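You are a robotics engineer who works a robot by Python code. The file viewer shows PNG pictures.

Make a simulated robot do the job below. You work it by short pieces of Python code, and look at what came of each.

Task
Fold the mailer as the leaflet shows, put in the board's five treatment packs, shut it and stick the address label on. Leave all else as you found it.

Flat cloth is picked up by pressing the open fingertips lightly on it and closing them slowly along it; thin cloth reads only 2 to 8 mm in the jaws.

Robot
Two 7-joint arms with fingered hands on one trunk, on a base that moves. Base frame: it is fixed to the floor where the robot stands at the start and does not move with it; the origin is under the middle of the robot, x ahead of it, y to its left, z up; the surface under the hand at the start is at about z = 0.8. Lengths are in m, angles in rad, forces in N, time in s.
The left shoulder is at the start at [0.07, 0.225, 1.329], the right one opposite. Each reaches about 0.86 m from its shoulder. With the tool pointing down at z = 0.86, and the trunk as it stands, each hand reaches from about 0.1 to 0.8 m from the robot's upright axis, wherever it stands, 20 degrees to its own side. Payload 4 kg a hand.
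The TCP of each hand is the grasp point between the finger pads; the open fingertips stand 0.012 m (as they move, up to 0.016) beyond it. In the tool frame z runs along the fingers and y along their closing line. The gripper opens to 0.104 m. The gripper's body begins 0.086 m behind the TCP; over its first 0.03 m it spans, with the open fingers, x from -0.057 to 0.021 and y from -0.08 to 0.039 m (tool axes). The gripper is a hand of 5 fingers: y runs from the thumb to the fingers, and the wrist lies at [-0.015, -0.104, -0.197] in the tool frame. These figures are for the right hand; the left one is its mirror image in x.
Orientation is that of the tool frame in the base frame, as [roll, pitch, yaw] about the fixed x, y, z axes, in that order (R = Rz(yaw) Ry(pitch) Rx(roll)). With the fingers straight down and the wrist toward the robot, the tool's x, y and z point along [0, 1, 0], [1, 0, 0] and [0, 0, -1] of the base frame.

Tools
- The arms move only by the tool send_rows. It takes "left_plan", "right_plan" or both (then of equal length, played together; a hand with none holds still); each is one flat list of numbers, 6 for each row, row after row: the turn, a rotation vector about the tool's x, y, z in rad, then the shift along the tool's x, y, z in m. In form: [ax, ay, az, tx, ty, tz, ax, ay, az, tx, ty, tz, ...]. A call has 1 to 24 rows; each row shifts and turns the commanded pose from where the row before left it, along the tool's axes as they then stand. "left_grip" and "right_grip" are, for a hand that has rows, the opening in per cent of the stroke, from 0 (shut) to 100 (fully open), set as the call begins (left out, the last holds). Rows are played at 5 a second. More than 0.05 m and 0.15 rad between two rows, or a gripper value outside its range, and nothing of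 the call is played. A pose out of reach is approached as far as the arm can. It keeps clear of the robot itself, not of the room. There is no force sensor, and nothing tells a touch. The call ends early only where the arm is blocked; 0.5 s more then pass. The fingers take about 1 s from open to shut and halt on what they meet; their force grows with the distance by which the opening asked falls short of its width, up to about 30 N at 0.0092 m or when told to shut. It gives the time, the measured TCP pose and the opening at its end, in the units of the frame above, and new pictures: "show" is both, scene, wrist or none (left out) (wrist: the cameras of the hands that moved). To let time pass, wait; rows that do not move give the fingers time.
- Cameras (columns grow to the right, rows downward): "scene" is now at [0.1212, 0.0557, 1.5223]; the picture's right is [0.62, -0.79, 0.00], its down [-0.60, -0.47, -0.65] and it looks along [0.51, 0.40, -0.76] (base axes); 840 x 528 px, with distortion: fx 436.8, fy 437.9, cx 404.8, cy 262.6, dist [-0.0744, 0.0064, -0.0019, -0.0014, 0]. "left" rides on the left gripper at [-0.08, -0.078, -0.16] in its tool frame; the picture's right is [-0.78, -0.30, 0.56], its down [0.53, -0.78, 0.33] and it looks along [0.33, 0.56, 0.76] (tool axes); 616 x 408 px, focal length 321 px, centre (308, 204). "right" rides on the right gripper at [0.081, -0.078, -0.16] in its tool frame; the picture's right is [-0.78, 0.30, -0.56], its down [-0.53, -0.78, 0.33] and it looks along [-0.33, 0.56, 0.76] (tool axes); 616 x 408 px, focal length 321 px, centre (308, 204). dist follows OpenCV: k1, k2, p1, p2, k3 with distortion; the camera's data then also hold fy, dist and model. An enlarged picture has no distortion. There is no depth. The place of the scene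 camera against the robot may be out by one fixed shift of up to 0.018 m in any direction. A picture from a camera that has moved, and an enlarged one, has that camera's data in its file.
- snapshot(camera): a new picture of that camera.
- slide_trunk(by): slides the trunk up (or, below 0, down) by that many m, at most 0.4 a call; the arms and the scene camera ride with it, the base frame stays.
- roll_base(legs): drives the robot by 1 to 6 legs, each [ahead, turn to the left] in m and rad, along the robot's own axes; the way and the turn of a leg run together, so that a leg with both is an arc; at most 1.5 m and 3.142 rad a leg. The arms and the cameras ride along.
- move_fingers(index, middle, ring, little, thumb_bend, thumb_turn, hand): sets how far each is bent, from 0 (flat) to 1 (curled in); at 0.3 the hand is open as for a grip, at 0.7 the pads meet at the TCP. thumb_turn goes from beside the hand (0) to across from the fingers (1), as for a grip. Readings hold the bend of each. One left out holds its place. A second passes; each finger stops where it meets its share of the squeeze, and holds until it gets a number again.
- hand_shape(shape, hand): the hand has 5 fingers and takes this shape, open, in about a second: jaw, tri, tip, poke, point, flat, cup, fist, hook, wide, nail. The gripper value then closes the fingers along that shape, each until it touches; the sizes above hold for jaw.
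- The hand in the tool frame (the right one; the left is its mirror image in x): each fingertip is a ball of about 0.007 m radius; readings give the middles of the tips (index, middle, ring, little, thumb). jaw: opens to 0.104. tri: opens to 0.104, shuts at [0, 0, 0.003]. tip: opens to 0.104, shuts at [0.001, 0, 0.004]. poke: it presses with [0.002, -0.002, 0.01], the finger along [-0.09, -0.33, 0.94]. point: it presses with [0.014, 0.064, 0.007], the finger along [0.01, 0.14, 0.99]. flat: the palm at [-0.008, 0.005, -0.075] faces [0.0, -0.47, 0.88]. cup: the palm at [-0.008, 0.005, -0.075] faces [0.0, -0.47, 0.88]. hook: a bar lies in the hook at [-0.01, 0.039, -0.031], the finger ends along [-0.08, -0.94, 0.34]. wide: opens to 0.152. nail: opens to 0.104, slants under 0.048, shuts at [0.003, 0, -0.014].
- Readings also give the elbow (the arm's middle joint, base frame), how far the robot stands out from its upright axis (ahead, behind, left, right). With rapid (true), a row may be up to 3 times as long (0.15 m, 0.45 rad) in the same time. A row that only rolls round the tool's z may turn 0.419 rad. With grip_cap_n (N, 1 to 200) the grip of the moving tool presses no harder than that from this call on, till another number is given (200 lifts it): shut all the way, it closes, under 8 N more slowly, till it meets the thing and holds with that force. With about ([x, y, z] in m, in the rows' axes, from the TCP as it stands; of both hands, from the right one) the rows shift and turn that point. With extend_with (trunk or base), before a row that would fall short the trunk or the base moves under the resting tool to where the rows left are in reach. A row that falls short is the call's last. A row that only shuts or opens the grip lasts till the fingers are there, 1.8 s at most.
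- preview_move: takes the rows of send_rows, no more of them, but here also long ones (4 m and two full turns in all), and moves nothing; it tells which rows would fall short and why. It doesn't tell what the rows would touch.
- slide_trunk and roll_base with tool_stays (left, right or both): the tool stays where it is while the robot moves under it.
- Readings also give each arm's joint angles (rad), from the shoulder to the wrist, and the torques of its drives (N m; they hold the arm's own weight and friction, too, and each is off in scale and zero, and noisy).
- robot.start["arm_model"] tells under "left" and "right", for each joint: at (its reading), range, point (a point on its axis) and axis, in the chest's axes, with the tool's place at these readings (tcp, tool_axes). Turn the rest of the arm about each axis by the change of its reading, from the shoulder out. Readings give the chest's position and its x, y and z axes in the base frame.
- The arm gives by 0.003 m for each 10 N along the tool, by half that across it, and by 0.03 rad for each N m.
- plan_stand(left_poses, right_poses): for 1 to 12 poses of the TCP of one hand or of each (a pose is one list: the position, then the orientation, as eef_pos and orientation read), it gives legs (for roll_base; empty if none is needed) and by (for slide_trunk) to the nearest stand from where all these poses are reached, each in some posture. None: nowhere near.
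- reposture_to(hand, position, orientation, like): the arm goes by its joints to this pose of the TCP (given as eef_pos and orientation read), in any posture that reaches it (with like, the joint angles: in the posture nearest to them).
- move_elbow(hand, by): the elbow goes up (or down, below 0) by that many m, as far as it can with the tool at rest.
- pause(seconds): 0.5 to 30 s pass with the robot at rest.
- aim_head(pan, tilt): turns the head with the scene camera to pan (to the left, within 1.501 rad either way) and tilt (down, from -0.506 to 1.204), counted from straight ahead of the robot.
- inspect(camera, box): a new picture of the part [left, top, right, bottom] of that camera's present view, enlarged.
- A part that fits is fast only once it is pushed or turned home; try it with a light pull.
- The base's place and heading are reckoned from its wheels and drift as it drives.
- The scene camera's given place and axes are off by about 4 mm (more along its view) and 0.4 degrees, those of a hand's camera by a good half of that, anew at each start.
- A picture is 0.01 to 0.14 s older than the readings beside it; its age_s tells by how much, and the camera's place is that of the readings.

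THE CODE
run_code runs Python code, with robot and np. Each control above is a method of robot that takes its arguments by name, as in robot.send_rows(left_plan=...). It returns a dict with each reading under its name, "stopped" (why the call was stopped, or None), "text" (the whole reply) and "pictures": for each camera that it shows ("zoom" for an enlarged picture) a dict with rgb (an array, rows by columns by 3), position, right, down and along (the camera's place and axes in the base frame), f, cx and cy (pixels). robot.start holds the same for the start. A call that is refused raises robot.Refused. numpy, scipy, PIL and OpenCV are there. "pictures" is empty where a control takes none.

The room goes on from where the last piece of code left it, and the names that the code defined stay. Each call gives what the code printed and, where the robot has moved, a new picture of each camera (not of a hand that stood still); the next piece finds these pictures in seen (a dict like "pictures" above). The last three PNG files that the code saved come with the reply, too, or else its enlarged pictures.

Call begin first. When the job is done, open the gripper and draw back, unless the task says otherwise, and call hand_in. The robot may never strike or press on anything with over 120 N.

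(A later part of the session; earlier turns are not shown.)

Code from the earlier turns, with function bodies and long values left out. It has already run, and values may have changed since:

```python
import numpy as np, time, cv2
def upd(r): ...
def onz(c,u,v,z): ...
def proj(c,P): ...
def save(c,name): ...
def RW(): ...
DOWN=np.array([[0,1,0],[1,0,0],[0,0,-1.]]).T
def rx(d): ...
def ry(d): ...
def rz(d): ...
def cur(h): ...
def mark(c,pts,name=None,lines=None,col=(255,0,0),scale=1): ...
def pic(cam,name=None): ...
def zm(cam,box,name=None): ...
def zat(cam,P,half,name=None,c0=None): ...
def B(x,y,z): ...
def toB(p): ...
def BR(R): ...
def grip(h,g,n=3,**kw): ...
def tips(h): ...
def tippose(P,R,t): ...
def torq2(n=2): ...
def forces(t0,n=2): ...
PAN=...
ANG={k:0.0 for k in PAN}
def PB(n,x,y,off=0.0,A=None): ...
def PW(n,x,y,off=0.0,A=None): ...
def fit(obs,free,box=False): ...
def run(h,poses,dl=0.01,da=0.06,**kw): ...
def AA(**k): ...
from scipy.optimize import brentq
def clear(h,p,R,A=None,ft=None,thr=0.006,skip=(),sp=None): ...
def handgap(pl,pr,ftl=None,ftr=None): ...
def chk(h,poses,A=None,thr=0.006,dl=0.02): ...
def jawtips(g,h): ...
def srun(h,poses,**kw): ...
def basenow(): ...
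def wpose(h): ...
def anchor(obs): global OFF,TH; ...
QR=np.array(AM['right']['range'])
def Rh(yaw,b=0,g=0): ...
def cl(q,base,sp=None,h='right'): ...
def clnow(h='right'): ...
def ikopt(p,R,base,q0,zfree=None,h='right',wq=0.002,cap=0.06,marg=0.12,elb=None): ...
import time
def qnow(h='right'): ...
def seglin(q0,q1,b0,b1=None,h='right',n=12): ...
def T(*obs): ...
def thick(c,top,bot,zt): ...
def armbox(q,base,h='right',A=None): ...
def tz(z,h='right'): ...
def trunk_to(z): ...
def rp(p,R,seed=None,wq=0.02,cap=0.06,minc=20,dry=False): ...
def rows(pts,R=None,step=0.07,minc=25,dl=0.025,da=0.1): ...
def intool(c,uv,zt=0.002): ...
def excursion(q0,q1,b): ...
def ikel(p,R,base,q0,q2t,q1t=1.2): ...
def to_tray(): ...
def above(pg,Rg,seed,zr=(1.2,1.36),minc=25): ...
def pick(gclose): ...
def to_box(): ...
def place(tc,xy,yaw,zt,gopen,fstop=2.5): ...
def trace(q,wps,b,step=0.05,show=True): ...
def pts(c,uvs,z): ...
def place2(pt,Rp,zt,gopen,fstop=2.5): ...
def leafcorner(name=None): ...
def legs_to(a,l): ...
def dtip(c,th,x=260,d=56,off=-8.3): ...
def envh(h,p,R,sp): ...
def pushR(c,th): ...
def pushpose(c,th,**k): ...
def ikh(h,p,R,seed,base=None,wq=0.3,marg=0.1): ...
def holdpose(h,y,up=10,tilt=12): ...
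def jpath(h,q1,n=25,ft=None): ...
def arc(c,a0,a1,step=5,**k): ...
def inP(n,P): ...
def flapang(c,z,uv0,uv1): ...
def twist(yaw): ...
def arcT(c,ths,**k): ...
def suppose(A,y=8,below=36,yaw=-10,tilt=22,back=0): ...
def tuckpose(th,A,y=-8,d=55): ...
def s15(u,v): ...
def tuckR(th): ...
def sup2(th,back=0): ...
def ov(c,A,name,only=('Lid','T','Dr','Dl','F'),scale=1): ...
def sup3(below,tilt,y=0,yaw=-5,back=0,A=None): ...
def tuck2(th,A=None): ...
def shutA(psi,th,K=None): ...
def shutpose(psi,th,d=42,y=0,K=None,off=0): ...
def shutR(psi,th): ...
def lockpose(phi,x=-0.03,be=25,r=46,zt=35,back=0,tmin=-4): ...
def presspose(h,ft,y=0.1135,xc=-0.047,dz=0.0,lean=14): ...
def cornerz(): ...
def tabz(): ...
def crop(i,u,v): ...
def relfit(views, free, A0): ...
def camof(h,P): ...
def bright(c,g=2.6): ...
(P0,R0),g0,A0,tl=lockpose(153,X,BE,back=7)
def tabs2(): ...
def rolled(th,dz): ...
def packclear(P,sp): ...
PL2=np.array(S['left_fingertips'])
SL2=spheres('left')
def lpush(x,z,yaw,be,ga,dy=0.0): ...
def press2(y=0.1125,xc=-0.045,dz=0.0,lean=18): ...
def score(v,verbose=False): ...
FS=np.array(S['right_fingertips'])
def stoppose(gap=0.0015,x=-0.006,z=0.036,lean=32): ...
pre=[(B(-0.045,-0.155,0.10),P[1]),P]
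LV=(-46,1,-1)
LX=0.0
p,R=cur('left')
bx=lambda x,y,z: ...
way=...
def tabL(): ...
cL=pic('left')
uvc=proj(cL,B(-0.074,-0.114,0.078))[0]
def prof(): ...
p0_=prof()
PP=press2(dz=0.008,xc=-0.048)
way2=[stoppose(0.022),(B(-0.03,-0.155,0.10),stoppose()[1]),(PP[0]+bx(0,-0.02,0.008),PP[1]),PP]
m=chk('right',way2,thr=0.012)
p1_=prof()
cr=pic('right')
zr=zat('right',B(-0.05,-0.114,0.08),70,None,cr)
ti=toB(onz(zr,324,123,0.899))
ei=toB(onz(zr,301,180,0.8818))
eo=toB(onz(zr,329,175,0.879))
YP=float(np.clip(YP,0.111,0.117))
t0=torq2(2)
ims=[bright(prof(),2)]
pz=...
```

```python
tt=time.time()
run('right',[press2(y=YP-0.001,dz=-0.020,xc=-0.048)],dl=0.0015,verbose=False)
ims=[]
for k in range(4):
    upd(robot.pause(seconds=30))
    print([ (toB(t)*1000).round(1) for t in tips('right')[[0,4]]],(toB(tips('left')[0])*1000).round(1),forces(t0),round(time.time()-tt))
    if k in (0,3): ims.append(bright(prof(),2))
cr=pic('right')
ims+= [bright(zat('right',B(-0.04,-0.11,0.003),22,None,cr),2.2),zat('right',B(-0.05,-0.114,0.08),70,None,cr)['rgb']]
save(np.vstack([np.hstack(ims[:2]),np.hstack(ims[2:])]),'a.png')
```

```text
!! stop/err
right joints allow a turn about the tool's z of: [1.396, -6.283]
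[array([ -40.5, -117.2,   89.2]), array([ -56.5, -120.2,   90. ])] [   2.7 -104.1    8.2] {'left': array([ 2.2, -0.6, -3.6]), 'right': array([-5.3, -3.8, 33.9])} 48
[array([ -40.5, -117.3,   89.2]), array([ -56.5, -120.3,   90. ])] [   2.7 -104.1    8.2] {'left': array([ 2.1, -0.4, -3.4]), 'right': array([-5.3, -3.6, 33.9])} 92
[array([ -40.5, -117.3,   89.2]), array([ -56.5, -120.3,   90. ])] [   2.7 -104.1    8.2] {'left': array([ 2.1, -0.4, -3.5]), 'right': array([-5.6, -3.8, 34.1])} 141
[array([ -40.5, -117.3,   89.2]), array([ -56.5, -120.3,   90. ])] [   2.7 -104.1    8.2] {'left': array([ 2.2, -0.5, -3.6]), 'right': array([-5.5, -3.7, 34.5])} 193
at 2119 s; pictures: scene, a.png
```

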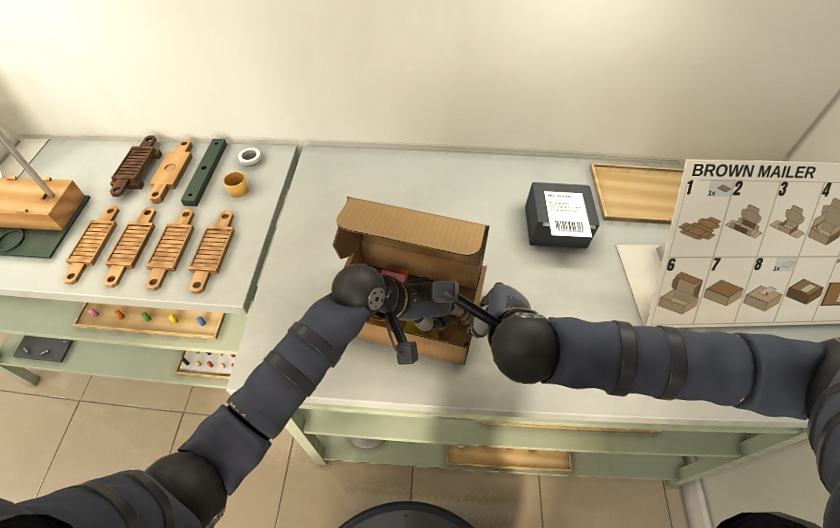

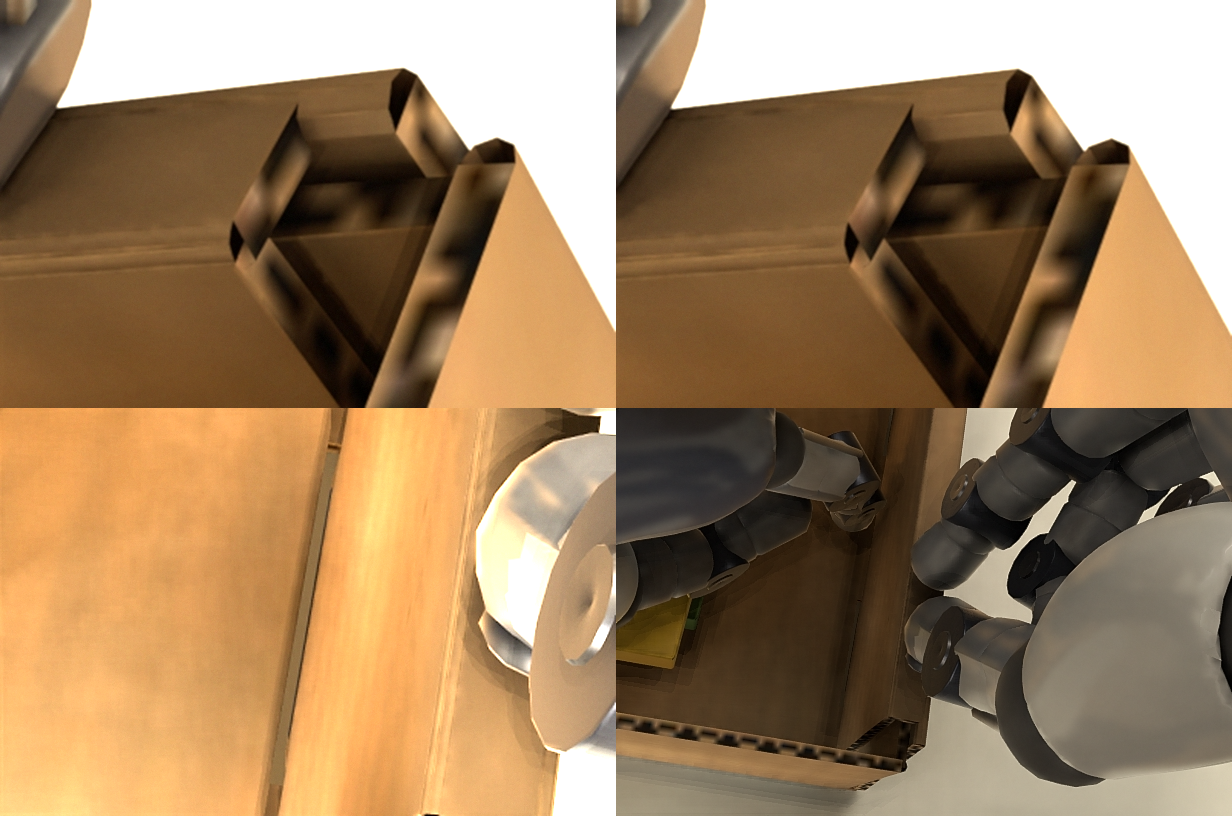

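```python
run('right',[press2(y=YP,dz=-0.004,xc=-0.048)],dl=0.002,verbose=False)
run('right',[press2(y=YP,dz=0.008,xc=-0.048)],dl=0.002,verbose=False)
a=bright(prof(),2); upd(robot.pause(seconds=10)); b=bright(prof(),2)
print(forces(t0))
save(np.hstack([a,b]),'a.png')
```

```text
{'left': array([ 0.1, -0.2, -0.1]), 'right': array([ 0.1, -0.1, -0.2])}
at 2134 s; pictures: scene, right, a.png
```

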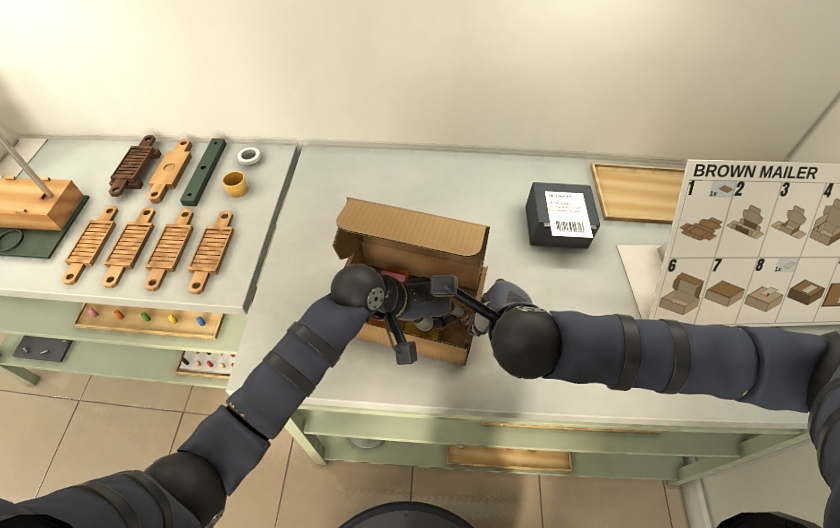

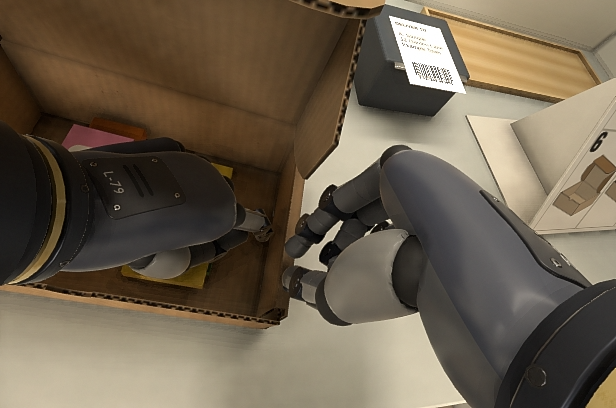

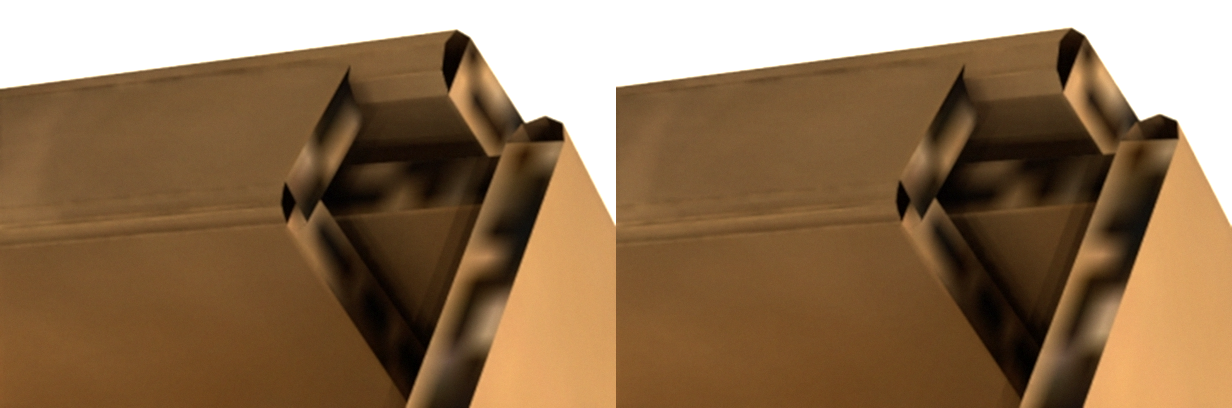

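```python
run('right',[press2(y=YP,dz=-0.011,xc=-0.048)],dl=0.002,verbose=False)
print(forces(t0))
srun('left',[lpush(LX,0.0075,*LV,dy=-0.003),lpush(LX,0.012,*LV,dy=0.004),lpush(LX,0.03,*LV,dy=0.008)],dl=0.002)
a=tabL()
run('right',[press2(y=YP,dz=0.010,xc=-0.048)],dl=0.002,verbose=False)
upd(robot.pause(seconds=5))
b=tabL()
cL=pic('left'); uvc=proj(cL,B(-0.074,-0.114,0.078))[0]; pz=prof()
for G in [70,75,80,85]:
    A=AA(Or=89,Gr=G,Ir=181-G); d=proj(pz,[PW('Gr',-74,-203,-1,A),PW('Gr',-74,-197,-1,A)]); print(G,(d[0]-d[1]).round(0))
cr=pic('right')
save(np.vstack([np.hstack([a,b]),np.hstack([bright(pz,2),bright(zat('right',B(-0.04,-0.11,0.003),22,None,cr),2.2)])]),'a.png')
```

```text
{'left': array([ 1.5, -0.4, -2.1]), 'right': array([-3.5, -1.4, 19.4])}
left at [0.582  0.3674 0.8272] err [ 0.6324  1.6599 -1.0389] mm rot [ 0.2 -0.4  0.1] w 0.0281
70 [-59.  80.]
75 [-55.  91.]
80 [-52. 100.]
85 [-48. 109.]
at 2150 s; pictures: scene, left, a.png
```

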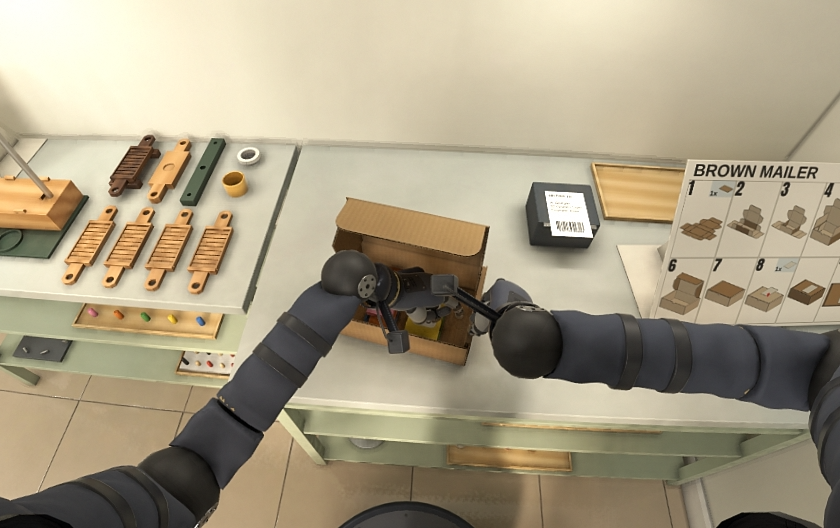

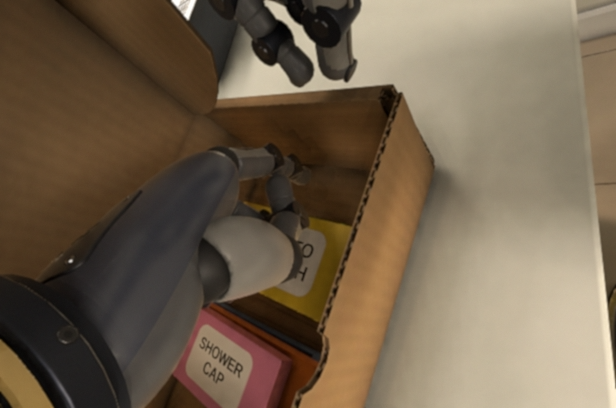

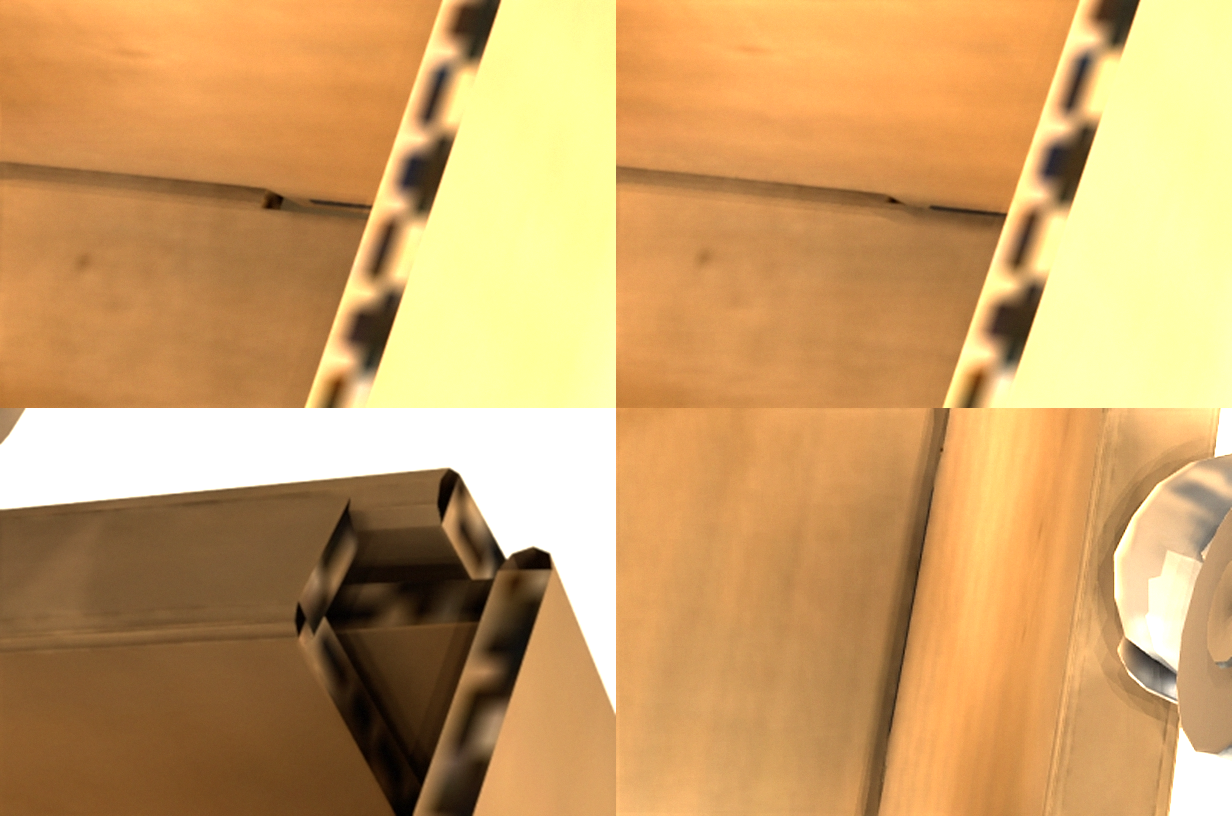

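```python
ANG.update(Or=89,Gr=82.5,Ir=98.5); GREF=(uvc.copy(),pz)
srun('right',[(cur('right')[0]+bx(-0.03,-0.05,0.025),cur('right')[1])],dl=0.012)
back=[lpush(LX,0.047,*LV,dy=0.02)]+way[4:1:-1]
m=chk('left',back,thr=0.012)
srun('left',back,dl=0.01)
Pv=(way[2][0]+bx(-0.02,0.20,0.0),way[2][1]); print(chk('left',[Pv],thr=0.02))
srun('left',[Pv],dl=0.02)
cL=pic('left'); print(toB(cL['position']),proj(cL,B(-0.074,0.114,0.078)))
```

```text
right at [0.5069 0.245  0.9279] err [-1.2275 -1.7599 -0.5405] mm rot [-0.3  0.2 -0. ] w 0.0046
clear left {} | every row is in reach
left at [0.5066 0.4172 0.905 ] err [ 0.3076 -0.3346 -0.2389] mm rot [ 0.2 -0.3  0.1] w 0.0281
clear left {} | every row is in reach
99
left at [0.5347 0.6163 0.9048] err [ 1.5045 -0.4233 -0.4389] mm rot [ 0.1 -0.1  0.1] w 0.0281
[-0.2542  0.1984  0.2648] [[302.1536 155.1222]]
at 2158 s; pictures: scene, right, left
```

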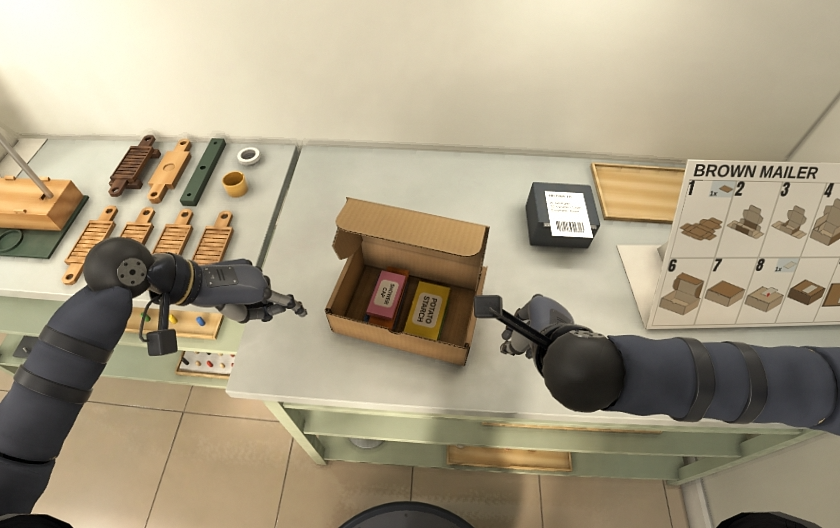

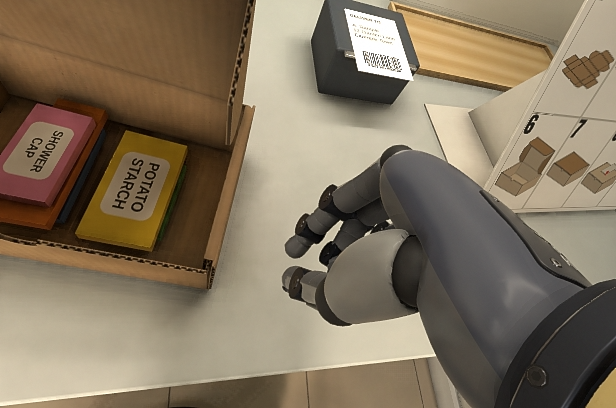

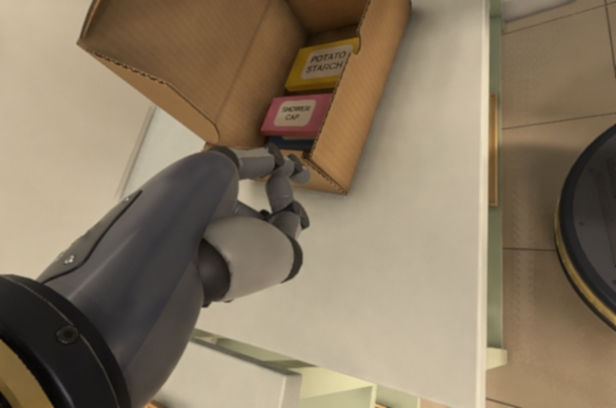

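```python
u,v=proj(cL,B(-0.074,0.114,0.078))[0]
pz=zm('left',[u-18,v-12,u+18,v+12])
for G in [70,75,80,85,90]:
    A=AA(Ol=89,Gl=G,Il=181-G); d=proj(pz,[PW('Gl',-74,203,-1,A),PW('Gl',-74,197,-1,A)]); print(G,(d[0]-d[1]).round(0))
ps=zat('scene',B(-0.075,0.114,0.078),9)
for G in [70,75,80,85,90]:
    A=AA(Ol=89,Gl=G,Il=181-G); d=proj(ps,[PW('Gl',-74,203,-1,A),PW('Gl',-74,197,-1,A)]); print(G,(d[0]-d[1]).round(0))
save(bright(pz,1.5),'a.png'); save(bright(ps,1.3),'b.png')
```

```text
70 [  14. -116.]
75 [  20. -114.]
80 [  27. -112.]
85 [  33. -108.]
90 [  39. -104.]
70 [41.  2.]
75 [43.  5.]
80 [44.  7.]
85 [46.  9.]
90 [47. 11.]
at 2158 s; pictures: a.png, b.png
```

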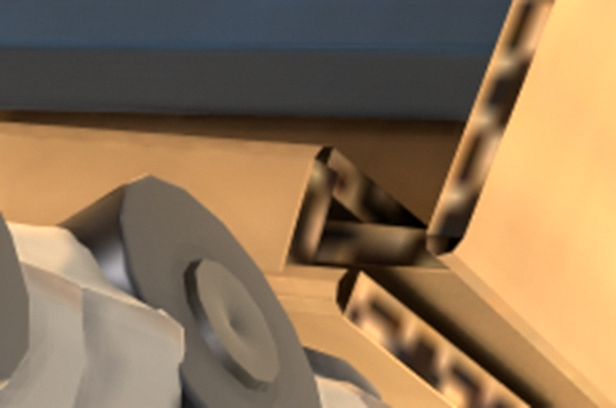

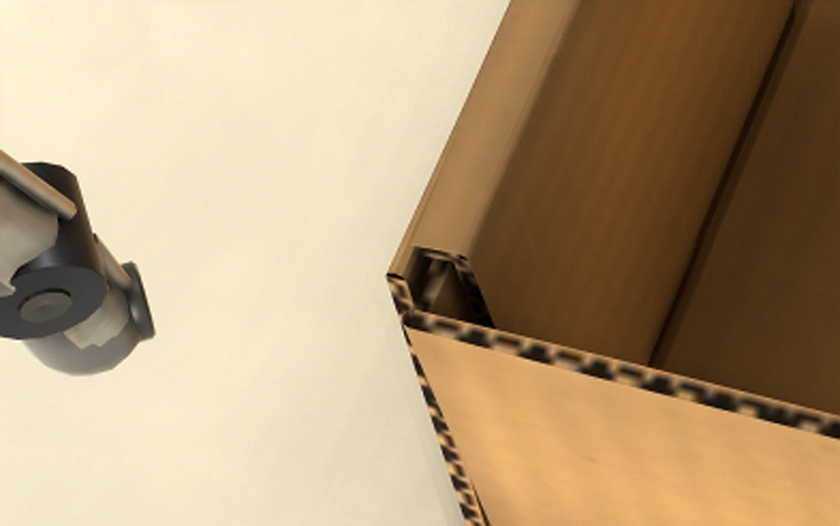

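```python
ANG.update(Ol=89,Gl=83,Il=98)
c=pic('scene')
za=zm('scene',[318,185,430,255+90]); zb=zm('scene',[420,205,520,372])
def ovl(z,only=None,A=None):
    lines=[[PW(n,*v,A=A) for v in PAN[n][3]+PAN[n][3][:1]] for n in (only or ['F','K','Lid','T','Dl','Dr','Ol','Or'])]
    return np.array(mark(z,None,None,lines))
za=zm('scene',[310,190,410,253]); zb=zm('scene',[430,215,530,278]); zc=zm('scene',[300,285,400,348]); zd=zm('scene',[420,315,520,378])
save(np.vstack([np.hstack([ovl(za),ovl(zb)]),np.hstack([ovl(zc),ovl(zd)])]),'a.png')
```

```text
at 2158 s; pictures: a.png
```

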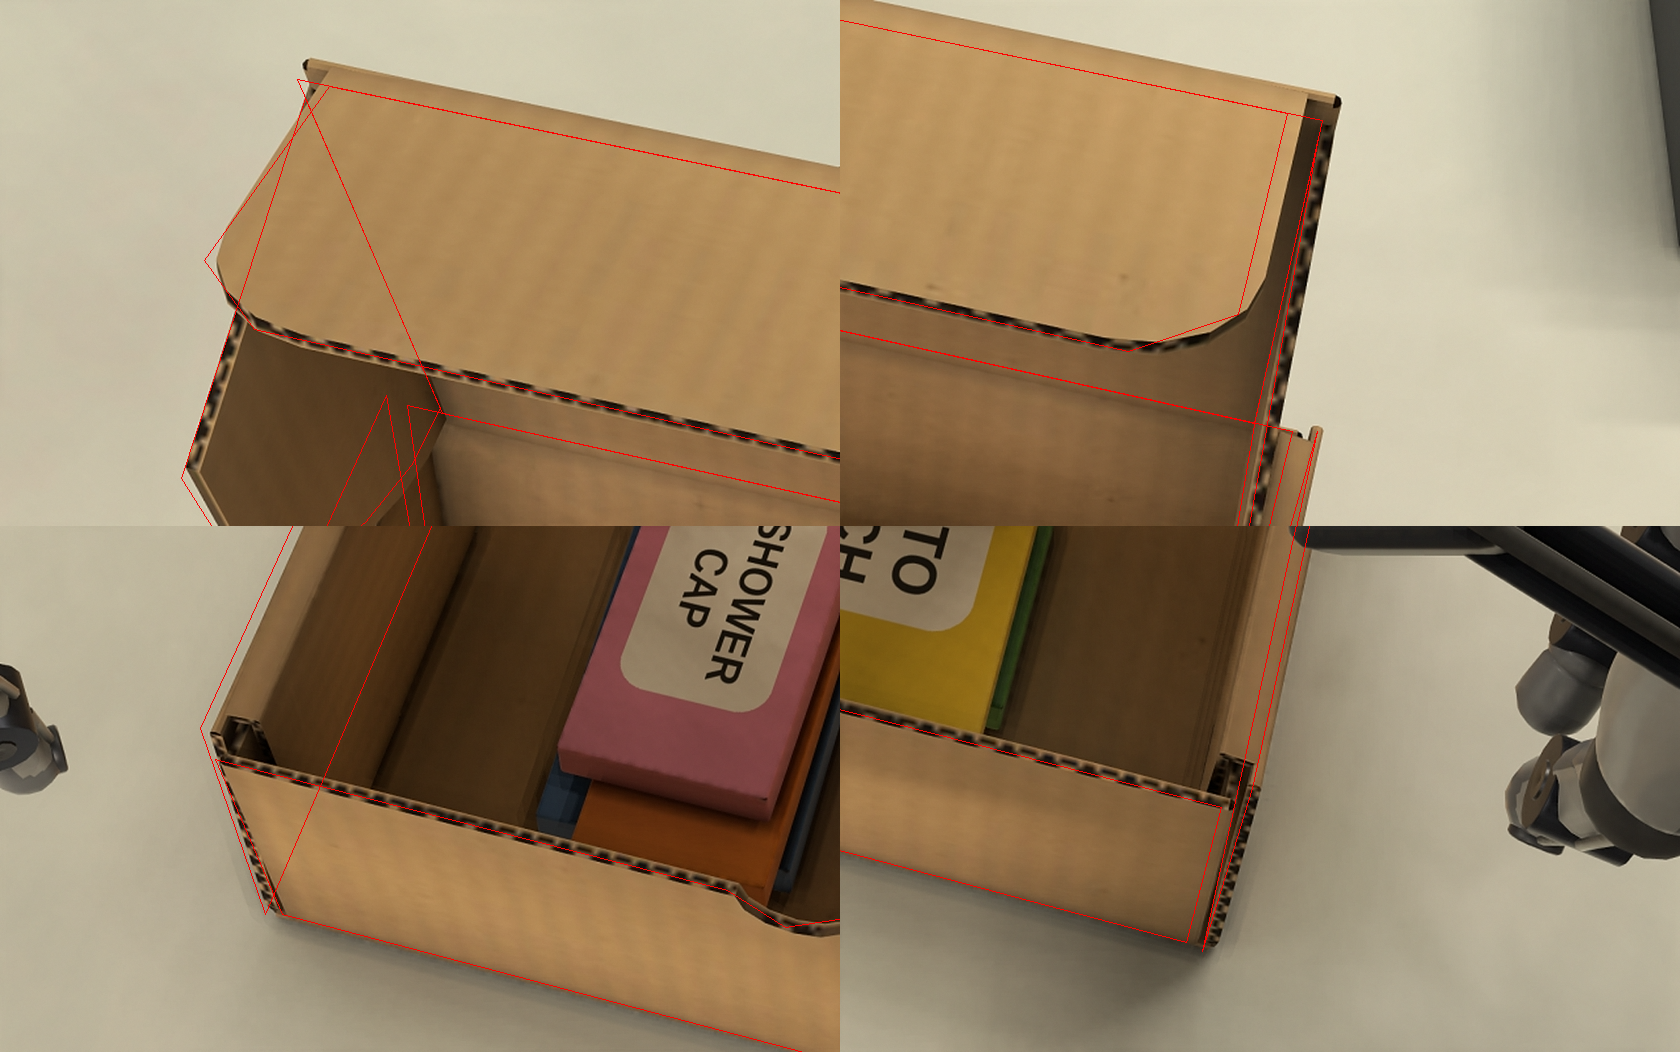

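```python
fit([(za,'Lid',(303,107),(306,65)),(zb,'Lid',(303,-107),(497,102)),(za,'T',(375,77),(300,343)),(zb,'T',(375,-77),(290,346)),
     (zc,'Ol',(-77.5,197),(215,733-526)),(zc,'Ol',(-77.5,118.5),(275,908-526)),(zc,'F',(-154,115),(222,760-526)),
     (zd,'Or',(-77.5,-197),(1253-840,787-526)),(zd,'Or',(-77.5,-118.5),(1211-840,944-526)),(zd,'F',(-154,-115),(1230-840,804-526)),(zb,'Or',(77.5,-197),(1317-840,430)),(za,'Dl',(272,175),(193,467))],['F','Lid','T','Dl'],box=True)
def SA(psi,th,K=None):
    K=ANG['K'] if K is None else K
    A=AA(K=K,Lid=psi+90-K,T=th)
    if psi>30: A['Dl']=max(A['Dl'],min(87.5,84+(psi-25)*0.2))
    return A
def jawpose(psi,th,dT=36,dL=45,gT=0.0,gL=0.0,y=0.0,K=None,g=None):
    A=SA(psi,th,K); Tq=PB('T',303+dT,y,-9.0-gT,A)
    fF=lambda dl: PB('Lid',303-dl,y,-9.5-gL,A)
    if g is not None:
        D=2*(0.0075+0.00052*g); dL=brentq(lambda dl:np.linalg.norm(fF(dl)-Tq)-D,5,120)
    F=fF(dL); d=F-Tq; D=np.linalg.norm(d); tilt=np.degrees(np.arctan2(d[2],d[0])); g=(D/2-0.0075)/0.00052
    R=BR(ry(-tilt)@DOWN)
    return tippose(B(*((F+Tq)/2)),R,[0,0,0.0035]),g,A,tilt,dL
psi0=ANG['K']+ANG['Lid']-90; print(psi0)
for psi,th,gL in [(psi0,ANG['T'],6),(20,70,5),(30,73,5),(40,73,5),(50,73,5),(56,73,3),(56,90,0),(57,103,0),(63,103,0),(68,102,0),(71,100,0)]:
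    P,g,A,tilt,dL=jawpose(psi,th,gL=gL,g=55)
    c_=clear('right',*P,A,ft=jawtips(g,'right'),thr=0.009); q,e,el=ikh('right',*P,qnow('right'))
    print(round(psi),th,'tilt',round(tilt),'dL',round(dL),P[0].round(3),list(c_.items())[:7],q.round(1),round(e,4),'tip',(PB('T',375,0,-1,A)*1000).round(0))
```

```text
{'F': np.float64(85.5), 'Lid': np.float64(15.4), 'T': np.float64(63.3), 'Dl': np.float64(84.1)} {'c': array([0.6233, 0.393 , 0.8   ]), 'yaw': np.float64(-13.189574294716953)} res [0.8 0.6 3.5 7.2 1.2 1.4 0.5 2.1 0.8 0.4 1.5 0.2]
14.96624519711483
15 63.256795468742986 tilt -38 dL 33 [0.658 0.385 1.019] [('T:thT', 1), ('Lid:idxT', 7), ('Lid:midT', 7), ('T:th3', 9)] [ 1.4  0.3 -1.5  1.2  1.4 -1.5  1.3] 0.0 tip [-32.   0. 238.]
20 70 tilt -31 dL 35 [0.645 0.388 1.012] [('T:thT', 1), ('Lid:midT', 6), ('Lid:idxT', 6), ('T:th3', 9)] [ 1.4  0.3 -1.6  1.4  1.3 -1.5  1.4] 0.0 tip [-46.   0. 219.]
30 73 tilt -20 dL 36 [0.624 0.393 0.999] [('T:thT', 1), ('Lid:idxT', 6), ('Lid:midT', 6), ('T:th3', 9)] [ 1.4  0.3 -1.6  1.6  1.1 -1.5  1.6] 0.0 tip [-68.   0. 192.]
40 73 tilt -10 dL 36 [0.604 0.397 0.984] [('T:thT', 1), ('Lid:idxT', 6), ('Lid:midT', 6), ('T:th3', 9)] [ 1.4  0.3 -1.7  1.8  0.9 -1.5  1.8] 0.0 tip [-86.   0. 165.]
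50 73 tilt 0 dL 36 [0.588 0.401 0.965] [('T:thT', 1), ('Lid:idxT', 6), ('Lid:midT', 6), ('T:th3', 9)] [ 1.3  0.3 -1.8  1.9  0.7 -1.6  2. ] 0.0 tip [-98.   0. 136.]
56 73 tilt 4 dL 38 [0.58  0.403 0.952] [('T:thT', 1), ('Lid:midT', 4), ('Lid:idxT', 4), ('Lid:ringT', 8), ('T:th3', 9)] [ 1.3  0.2 -1.8  1.9  0.6 -1.7  2. ] 0.0 tip [-103.    0.  117.]
56 90 tilt 5 dL 47 [0.586 0.402 0.943] [('T:thT', 1), ('Lid:idxT', 1), ('Lid:midT', 1), ('Lid:ringT', 5), ('Lid:mid3', 7), ('Lid:idx3', 7), ('T:th3', 8)] [ 1.2  0.2 -1.8  1.9  0.5 -1.7  2. ] 0.0 tip [-88.   0. 102.]
57 103 tilt 7 dL 54 [0.591 0.401 0.937] [('T:thT', 1), ('Lid:idxT', 1), ('Lid:midT', 1), ('Lid:ringT', 5), ('Lid:idx3', 7), ('Lid:mid3', 7), ('T:th3', 7)] [ 1.2  0.2 -1.8  1.8  0.4 -1.7  2. ] 0.0 tip [-74.   0.  92.]
63 103 tilt 13 dL 54 [0.585 0.402 0.925] [('T:thT', 1), ('Lid:idxT', 1), ('Lid:midT', 1), ('Lid:ringT', 5), ('Lid:idx3', 7), ('Lid:mid3', 7), ('T:th3', 7)] [ 0.4  0.1 -1.   1.8 -0.5 -1.7  1.2] 0.0 tip [-74.   0.  76.]
68 102 tilt 18 dL 54 [0.581 0.403 0.915] [('T:thT', 1), ('Lid:idxT', 1), ('Lid:midT', 1), ('Lid:ringT', 5), ('Lid:idx3', 7), ('Lid:mid3', 7), ('T:th3', 7)] [ 0.3  0.1 -1.1  1.8 -0.6 -1.6  1.2] 0.0 tip [-75.   0.  63.]
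71 100 tilt 21 dL 53 [0.578 0.404 0.909] [('T:thT', 1), ('Lid:idxT', 1), ('Lid:midT', 1), ('Lid:ringT', 5), ('Lid:idx3', 7), ('Lid:mid3', 7), ('T:th3', 8)] [ 0.3  0.1 -1.1  1.8 -0.7 -1.6  1.3] 0.0 tip [-76.   0.  56.]
at 2158 s; pictures: none, as the robot has not moved
```

```python
print(QR.round(2).tolist(), qnow('right').round(2))
GJ=42; DT=42
def jp(psi,th,gT=0.0,gL=0.0,tmin=None,K=None,y=0.0):
    P,g,A,tilt,dL=jawpose(psi,th,dT=DT,gT=gT,gL=gL,g=GJ,K=K,y=y)
    if tmin is not None and tilt<tmin:
        tilt=tmin; P=tippose(PW('T',303+DT,y,-9.0-gT,A),BR(ry(-tilt)@DOWN),jawtips(GJ,'right')[4])
    return P,A,tilt,dL
q=qnow('right')
for psi,th,gL,tm in [(psi0,ANG['T'],6,0),(20,70,5,3),(30,73,5,8),(40,73,5,14),(50,73,5,20),(56,73,3,22),(56,90,0,None),(57,103,0,None),(63,103,0,None),(68,102,0,None),(71,100,0,None)]:
    P,A,tilt,dL=jp(psi,th,gL=gL,tmin=tm)
    c_=clear('right',*P,A,ft=jawtips(GJ,'right'),thr=0.009); q,e,el=ikh('right',*P,q)
    print(round(psi),th,'tilt',round(tilt),'dL',round(dL),P[0].round(3),list(c_.items())[:7],q.round(1),round(e,4),el.round(2))
def blockpose(gap=0.001,y=0.0,z=0.066,yaw=-95,be=18,ga=-25):
    R=BR(rz(yaw)@ry(ga)@rx(-be)@DOWN); return tippose(B(0.0775+0.0078+gap,y,z),R,PL2[0])
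for v in [(-95,18,-25),(-90,10,-35),(-80,15,-20),(-100,10,-40),(-70,25,-15)]:
    P=blockpose(0.001,0,0.066,*v); q,e,el=ikh('left',*P,[1.43,0.65,-2.19,0.98,0,1,1.12])
    print(v,P[0].round(3),list(clear('left',*P,SA(50,73),sp=SL2,thr=0.03).items())[:5],list(clear('left',*P,SA(15,63),sp=SL2,thr=0.03).items())[2:5],q.round(1),round(e,4),el.round(2),handgap(P,jp(56,90)[0],PL2,jawtips(GJ,'right')),armbox(q,basenow(),'left',SA(50,73)))
```

```text
[[-1.15, 2.97], [-0.4, 2.57], [-2.57, 2.57], [0.03, 2.51], [-2.86, 2.86], [-2.01, 2.01], [-3.0, 3.0]] [ 0.73  0.91 -1.47  2.37  0.14 -1.54  2.08]
15 63.256795468742986 tilt 0 dL 5 [0.651 0.386 1.043] [('T:thT', 0), ('T:th3', 5)] [ 1.5  0.3 -1.7  1.8  0.9 -1.6  1.8] 0.0 [0.51 0.09 1.29]
20 70 tilt 3 dL 6 [0.636 0.39  1.032] [('T:thT', 1), ('T:th3', 6)] [ 1.6  0.3 -1.8  1.8  0.9 -1.5  2. ] 0.0 [0.52 0.1  1.31]
30 73 tilt 8 dL 6 [0.612 0.396 1.014] [('T:thT', 1), ('T:th3', 7), ('Lid:idxT', 8), ('Lid:midT', 8), ('T:idxT', 9), ('T:midT', 9)] [ 1.6  0.2 -1.9  1.9  0.8 -1.6  2.1] 0.0 [0.52 0.12 1.3 ]
40 73 tilt 14 dL 6 [0.591 0.401 0.994] [('T:thT', 0), ('Lid:idxT', 7), ('Lid:midT', 7), ('T:th3', 7), ('T:idxT', 8), ('T:midT', 8)] [ 1.5  0.1 -2.   2.   0.6 -1.7  2.2] 0.0 [0.52 0.14 1.28]
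50 73 tilt 22 dL 6 [0.573 0.405 0.973] [('T:thT', 1), ('Lid:idxT', 6), ('Lid:midT', 6), ('T:idxT', 8), ('T:midT', 8), ('T:th3', 8)] [ 1.4  0.  -2.1  1.9  0.5 -1.9  2.3] 0.0 [0.52 0.17 1.25]
56 73 tilt 25 dL 10 [0.565 0.407 0.958] [('T:thT', 1), ('Lid:idxT', 4), ('Lid:midT', 4), ('Lid:ringT', 7), ('T:idxT', 8), ('T:midT', 8), ('T:th3', 8)] [ 1.4 -0.  -2.1  1.9  0.5 -1.9  2.4] 0.0001 [0.51 0.19 1.24]
56 90 tilt 27 dL 19 [0.571 0.405 0.948] [('T:thT', 1), ('Lid:idxT', 1), ('Lid:midT', 1), ('Lid:ringT', 4), ('Lid:idx3', 7), ('Lid:mid3', 7), ('T:th3', 9)] [ 1.4 -0.  -2.2  1.9  0.4 -1.9  2.4] 0.0001 [0.51 0.2  1.24]
57 103 tilt 30 dL 27 [0.577 0.404 0.941] [('T:thT', 1), ('Lid:idxT', 1), ('Lid:midT', 1), ('Lid:ringT', 4), ('Lid:idx3', 7), ('Lid:mid3', 7), ('T:th3', 9)] [ 1.4 -0.1 -2.3  1.8  0.4 -1.9  2.5] 0.0001 [0.51 0.21 1.24]
63 103 tilt 36 dL 27 [0.571 0.405 0.928] [('T:thT', 1), ('Lid:idxT', 1), ('Lid:midT', 1), ('Lid:ringT', 4), ('Lid:idx3', 7), ('Lid:mid3', 7), ('T:th3', 9)] [ 1.5 -0.3 -2.5  1.8  0.6 -1.9  2.7] 0.0013 [0.5  0.27 1.25]
68 102 tilt 41 dL 26 [0.567 0.406 0.916] [('T:thT', 1), ('Lid:idxT', 1), ('Lid:midT', 1), ('Lid:ringT', 4), ('Lid:idx3', 7), ('Lid:mid3', 7), ('T:th3', 9)] [ 1.4 -0.3 -2.5  1.7  0.5 -1.9  2.6] 0.0199 [0.5  0.26 1.24]
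71 100 tilt 44 dL 25 [0.564 0.407 0.91 ] [('T:thT', 1), ('Lid:idxT', 1), ('Lid:midT', 1), ('Lid:ringT', 4), ('F:th3', 5), ('F:thT', 6), ('Lid:idx3', 7)] [ 1.4 -0.2 -2.5  1.6  0.4 -1.9  2.6] 0.0286 [0.49 0.26 1.22]
(-95, 18, -25) [0.738 0.422 0.835] [('K:idxT', 1), ('K:idx3', 3), ('Lid:idx3', 5), ('K:th2', 7), ('K:idx2', 7)] [('Lid:idx3', 5), ('K:th2', 7), ('Lid:idx2', 7)] [ 1.1 -0.  -1.7  0.1 -0.5  1.5  1.2] 0.0841 [0.47 0.59 1.16] (125, 'idx1', 'idxT') {}
(-90, 10, -35) [0.733 0.419 0.827] [('K:th1', -3), ('K:th2', -2), ('K:th3', -1), ('K:idxT', 1), ('K:idx3', 2)] [('K:th3', -1), ('K:idxT', 1), ('K:idx3', 2)] [ 1.1  0.  -1.7  0.1 -0.3  1.5  1.1] 0.0697 [0.46 0.6  1.14] (121, 'idx1', 'idxT') {}
(-80, 15, -20) [0.724 0.431 0.84 ] [('K:th2', -9), ('Lid:th2', -9), ('Lid:th1', -8), ('K:th3', -8), ('Lid:th3', -8)] [('Lid:th2', -9), ('K:th3', -8), ('Lid:th3', -8)] [ 1.1 -0.  -1.7  0.1 -0.5  1.4  1.3] 0.0412 [0.46 0.6  1.15] (118, 'idx1', 'idxT') {}
(-100, 10, -40) [0.739 0.411 0.823] [('K:idxT', 1), ('K:idx3', 3), ('Lid:idx3', 4), ('K:idx2', 5), ('Lid:idx2', 5)] [('Lid:idx3', 4), ('Lid:idx2', 5), ('K:idx2', 5)] [ 1.1 -0.  -1.7  0.1 -0.4  1.6  1. ] 0.0974 [0.46 0.6  1.14] (126, 'idx2', 'idxT') {}
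(-70, 25, -15) [0.713 0.434 0.843] [('Lid:th2', -9), ('Lid:th3', -8), ('Lid:th1', -8), ('K:th2', -6), ('K:th3', -5)] [('Lid:th3', -8), ('K:th2', -6), ('K:th3', -5)] [ 1.1  0.  -1.7  0.1 -0.5  1.4  1.6] 0.0367 [0.46 0.6  1.15] (118, 'th2', 'idxT') {}
at 2158 s; pictures: none, as the robot has not moved
```

```python
def jq(psi,th,gT=0.0,gL=0.0,y=0.06,yaw=30,g=55,dT=40,tmin=None,K=None):
    A=SA(psi,th,K); Tq=PB('T',303+dT,y*1000,-9.0-gT,A); ft=jawtips(g,'right'); D=ft[0][1]-ft[4][1]
    dy=D*np.sin(np.radians(yaw))
    fF=lambda dl: PB('Lid',303-dl,(y+dy)*1000,-9.5-gL,A)
    dL=brentq(lambda dl:np.linalg.norm(fF(dl)-Tq)-D,-2,120)
    F=fF(dL); ty=(F-Tq)/D; n=PB('Lid',200,0,-10,A)-PB('Lid',200,0,0,A); n/=np.linalg.norm(n)
    tx=np.cross(n,ty); tx/=np.linalg.norm(tx); R=np.stack([tx,ty,np.cross(tx,ty)],1)
    tilt=np.degrees(np.arctan2(ty[2],ty[0]))
    if tmin is not None and tilt<tmin: R=ry(tilt-tmin)@R; tilt=tmin
    return tippose(B(*Tq),BR(R),ft[4]),A,tilt,dL
SEQ=[(psi0,ANG['T'],6,-8),(20,70,5,-4),(30,73,5,2),(40,73,5,8),(50,73,5,14),(56,73,3,16),(56,90,0,None),(57,103,0,None),(63,103,0,None),(68,102,0,None)]
for yaw,g in [(25,55),(35,62)]:
    q=qnow('right'); print('yaw',yaw)
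    for psi,th,gL,tm in SEQ:
        P,A,tilt,dL=jq(psi,th,gL=gL,tmin=tm,yaw=yaw,g=g,y=0.045)
        c_=clear('right',*P,A,ft=jawtips(g,'right'),thr=0.008); q,e,el=ikh('right',*P,q)
        print(round(psi),th,'tilt',round(tilt),'dL',round(dL),P[0].round(3),list(c_.items())[:5],q.round(1),round(e,4),el.round(2))
PR=jq(56,90,yaw=35,g=62,y=0.045)[0]
out=[]
for y in [0.06,0.08,0.1]:
  for yaw in [-95,-80,-65]:
    for be in [-5,5,15]:
      for ga in [-30,-15,0]:
        P=blockpose(0.001,y,0.066,yaw,be,ga); c_=clear('left',*P,SA(50,73),sp=SL2,thr=0.03); c_={k:v for k,v in c_.items() if k.split(':')[1] not in('idxT','idx3')}
        m=min(list(c_.values())+[30])
        if m<3: continue
        q,e,el=ikh('left',*P,[1.43,0.65,-2.19,0.98,0,1,1.12])
        if e<0.002: out.append((y,yaw,be,ga,m,q.round(1),handgap(P,PR,PL2,jawtips(62,'right'))))
for o in out: print(o)
```

```text
yaw 25
15 63.256795468742986 tilt -8 dL 19 [0.67  0.443 1.037] [('T:thT', 0), ('T:th3', 7)] [ 1.1  0.4 -1.2  1.7  0.9 -1.1  1.2] 0.0 [0.48 0.05 1.18]
20 70 tilt -4 dL 21 [0.656 0.446 1.028] [('T:thT', 1), ('T:th3', 8)] [ 1.1  0.5 -1.3  1.7  0.8 -1.1  1.3] 0.0 [0.47 0.04 1.17]
30 73 tilt 2 dL 22 [0.631 0.452 1.011] [('T:thT', 1), ('T:th3', 8)] [ 1.   0.5 -1.3  1.9  0.6 -1.1  1.4] 0.0 [0.45 0.04 1.14]
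40 73 tilt 8 dL 22 [0.611 0.457 0.992] [('T:thT', 1), ('T:th3', 8)] [ 0.9  0.5 -1.3  1.9  0.4 -1.1  1.4] 0.0 [0.44 0.04 1.12]
50 73 tilt 14 dL 22 [0.594 0.461 0.971] [('T:thT', 0)] [ 0.8  0.4 -1.3  2.   0.1 -1.1  1.4] 0.0 [0.41 0.05 1.09]
56 73 tilt 16 dL 24 [0.586 0.463 0.955] [('T:thT', 0), ('Lid:idxT', 6), ('Lid:midT', 6)] [ 0.7  0.4 -1.3  2.   0.  -1.2  1.4] 0.0 [0.4  0.06 1.07]
56 90 tilt 15 dL 34 [0.593 0.461 0.945] [('T:thT', 0), ('Lid:midT', 1), ('Lid:idxT', 1), ('Lid:ringT', 4), ('Lid:idx3', 7)] [ 0.6  0.4 -1.2  1.9  0.  -1.1  1.3] 0.0 [0.39 0.05 1.06]
57 103 tilt 18 dL 42 [0.598 0.459 0.937] [('T:thT', 0), ('Lid:midT', 1), ('Lid:idxT', 1), ('Lid:ringT', 4), ('Lid:idx3', 7)] [ 0.6  0.4 -1.2  1.9 -0.  -1.   1.3] 0.0 [0.38 0.05 1.05]
63 103 tilt 24 dL 42 [0.593 0.461 0.925] [('T:thT', 0), ('Lid:midT', 1), ('Lid:idxT', 1), ('Lid:ringT', 4), ('Lid:idx3', 7)] [ 0.5  0.4 -1.2  1.9 -0.2 -1.   1.3] 0.0 [0.35 0.06 1.03]
68 102 tilt 29 dL 41 [0.589 0.462 0.914] [('T:thT', 0), ('Lid:idxT', 1), ('Lid:midT', 1), ('Lid:ringT', 4), ('Lid:idx3', 7)] [ 0.4  0.4 -1.2  1.9 -0.4 -1.   1.3] 0.0 [0.33 0.06 1.02]
yaw 35
15 63.256795468742986 tilt -8 dL 19 [0.672 0.45  1.037] [('T:thT', 0), ('T:th3', 7)] [ 1.   0.4 -1.1  1.6  1.1 -1.   0.9] 0.0 [0.46 0.05 1.15]
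20 70 tilt -4 dL 21 [0.658 0.453 1.028] [('T:thT', 1), ('T:th3', 7)] [ 1.   0.5 -1.1  1.6  1.  -0.9  0.9] 0.0 [0.45 0.04 1.14]
30 73 tilt 2 dL 21 [0.633 0.459 1.011] [('T:thT', 1), ('T:th3', 8)] [ 0.9  0.5 -1.1  1.8  0.8 -0.9  1. ] 0.0 [0.44 0.03 1.12]
40 73 tilt 8 dL 21 [0.613 0.464 0.992] [('T:thT', 1), ('T:th3', 8)] [ 0.8  0.5 -1.1  1.9  0.6 -0.9  1.1] 0.0 [0.42 0.03 1.1 ]
50 73 tilt 14 dL 21 [0.596 0.468 0.97 ] [('T:thT', 0), ('T:th3', 8)] [ 0.7  0.5 -1.2  1.9  0.4 -0.9  1.1] 0.0 [0.4  0.03 1.08]
56 73 tilt 16 dL 24 [0.588 0.47  0.955] [('T:thT', 0), ('Lid:idxT', 5), ('Lid:midT', 6), ('T:th3', 8)] [ 0.6  0.4 -1.2  1.9  0.3 -0.9  1.1] 0.0 [0.39 0.04 1.06]
56 90 tilt 15 dL 33 [0.595 0.468 0.945] [('T:thT', 0), ('Lid:midT', 1), ('Lid:idxT', 1), ('Lid:ringT', 4), ('Dl:idxT', 7)] [ 0.6  0.4 -1.1  1.9  0.3 -0.8  1.1] 0.0 [0.38 0.04 1.06]
57 103 tilt 18 dL 41 [0.6   0.467 0.938] [('T:thT', 0), ('Lid:idxT', 1), ('Lid:midT', 1), ('Lid:ringT', 4), ('T:th3', 6)] [ 0.6  0.4 -1.1  1.8  0.3 -0.8  1. ] 0.0 [0.38 0.04 1.06]
63 103 tilt 24 dL 41 [0.595 0.468 0.925] [('T:thT', 0), ('Lid:idxT', 1), ('Lid:midT', 1), ('Lid:ringT', 4), ('T:th3', 6)] [ 0.5  0.4 -1.1  1.8  0.1 -0.8  1. ] 0.0 [0.36 0.04 1.04]
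68 102 tilt 29 dL 41 [0.591 0.469 0.915] [('T:thT', 1), ('Lid:midT', 1), ('Lid:idxT', 1), ('Lid:ringT', 4), ('T:th3', 6)] [ 0.5  0.4 -1.1  1.8 -0.  -0.7  1. ] 0.0 [0.34 0.05 1.03]
(0.08, -65, 5, 0, 4, array([ 1.2,  0.3, -1.8,  0.7, -0.8,  1. ,  1.8]), (64, 'palm', 'ring2'))
(0.1, -65, 5, 0, 4, array([ 1.2,  0.3, -1.8,  0.6, -0.7,  1. ,  1.7]), (75, 'palm', 'mid2'))
at 2158 s; pictures: none, as the robot has not moved
```

```python
YT=0.055
def J(psi,th,**k): return jq(psi,th,y=YT,yaw=25,g=55,dT=40,**k)
bb=None
for y in [0.07,0.08]:
  for yaw in [-72,-65,-58]:
    for be in [3,7,11]:
      for ga in [-6,0,6]:
        P=blockpose(0.001,y,0.069,yaw,be,ga); c_=clear('left',*P,SA(50,73),sp=SL2,thr=0.03); c_={k:v for k,v in c_.items() if k.split(':')[1] not in('idxT','idx3')}
        m=min(list(c_.values())+[30])
        if m<4: continue
        q,e,el=ikh('left',*P,[1.2,0.3,-1.8,0.7,-0.8,1,1.8])
        if e<0.001 and q[3]>0.4: print(y,yaw,be,ga,list(c_.items())[:3],q.round(2))
BV=(-65,7,0)
Ppark=blockpose(0.012,0.19,0.075,*BV)
m=chk('left',[Ppark],thr=0.03)
if m>10: srun('left',[Ppark],dl=0.02,da=0.1); print(qnow('left').round(2))
P0=J(psi0,ANG['T'],gT=7,gL=12,tmin=-8)[0]
p,R=cur('right')
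pre=[(B(-0.11,-0.13,0.21),R),(P0[0]+bx(-0.07,-0.03,0.035),P0[1]),(P0[0]+bx(0,0,0.02),P0[1]),P0]
grip('right',55,5)
m=chk('right',pre,thr=0.02)
```

```text
0.07 -72 3 6 [('Dl:th2', 4), ('Lid:th2', 4), ('Dl:th3', 5)] [ 1.21  0.22 -1.61  0.6  -1.1   1.09  1.79]
0.08 -72 3 0 [('K:idx2', 5), ('Lid:idx2', 5), ('Lid:th2', 9)] [ 1.18  0.23 -1.56  0.5  -0.98  1.12  1.63]
0.08 -72 3 6 [('K:idx2', 5), ('Lid:idx2', 5), ('Lid:th2', 9)] [ 1.21  0.23 -1.6   0.57 -1.09  1.1   1.76]
0.08 -65 3 -6 [('Ol:th2', 4), ('Gl:th2', 4), ('Lid:th3', 4)] [ 1.13  0.35 -1.54  0.7  -0.92  0.97  1.69]
0.08 -65 3 0 [('K:idx2', 5), ('Lid:idx2', 5), ('Lid:th2', 5)] [ 1.17  0.35 -1.59  0.75 -1.03  0.96  1.84]
0.08 -65 3 6 [('Lid:th2', 5), ('Dl:th2', 5), ('K:idx2', 5)] [ 1.22  0.33 -1.63  0.77 -1.13  0.98  1.97]
0.08 -65 7 -6 [('Ol:th2', 4), ('Gl:th2', 4), ('K:idx2', 5)] [ 1.13  0.27 -1.53  0.52 -0.88  1.09  1.65]
0.08 -65 7 0 [('K:idx2', 6), ('Lid:idx2', 6), ('Lid:th2', 6)] [ 1.17  0.28 -1.58  0.59 -0.98  1.07  1.79]
0.08 -65 7 6 [('K:idx2', 6), ('Lid:idx2', 6), ('Lid:th2', 7)] [ 1.21  0.26 -1.62  0.62 -1.08  1.08  1.91]
0.08 -65 11 6 [('K:idx2', 7), ('Lid:idx2', 7), ('Lid:th2', 8)] [ 1.2   0.16 -1.6   0.41 -1.03  1.19  1.84]
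0.08 -58 11 -6 [('Lid:th3', 4), ('Dl:th3', 4), ('Ol:th2', 4)] [ 1.12  0.33 -1.54  0.63 -0.87  1.01  1.81]
0.08 -58 11 0 [('Lid:th2', 4), ('Dl:th2', 4), ('Lid:th3', 5)] [ 1.17  0.32 -1.59  0.67 -0.96  1.01  1.94]
0.08 -58 11 6 [('Lid:th2', 4), ('Dl:th2', 4), ('Lid:th3', 5)] [ 1.21  0.3  -1.64  0.68 -1.05  1.04  2.06]
clear left {'Ol:idxT': 29, 'Gl:idxT': 29} | left hand would fall short: row 1 (row 1: the arm is stretched; short by 0.021 m and 0.035 rad; the last pose is in reach with the trunk moved by -0.1 m; with extend_with the robot looks for a place from which the rows are in reach)
Traceback (most recent call last):
  File "code280", line 17, in <module>
    if m>10: srun('left',[Ppark],dl=0.02,da=0.1); print(qnow('left').round(2))
             ~~~~^^^^^^^^^^^^^^^^^^^^^^^^^^^^^^^
  File "code97", line 4, in srun
    if not t.startswith('every'): raise RuntimeError(t)
                                  ^^^^^^^^^^^^^^^^^^^^^
RuntimeError: left hand would fall short: row 1 (row 1: the arm is stretched; short by 0.021 m and 0.035 rad; the last pose is in reach with the trunk moved by -0.1 m; with extend_with the robot looks for a place from which the rows are in reach)
at 2158 s; pictures: scene
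```

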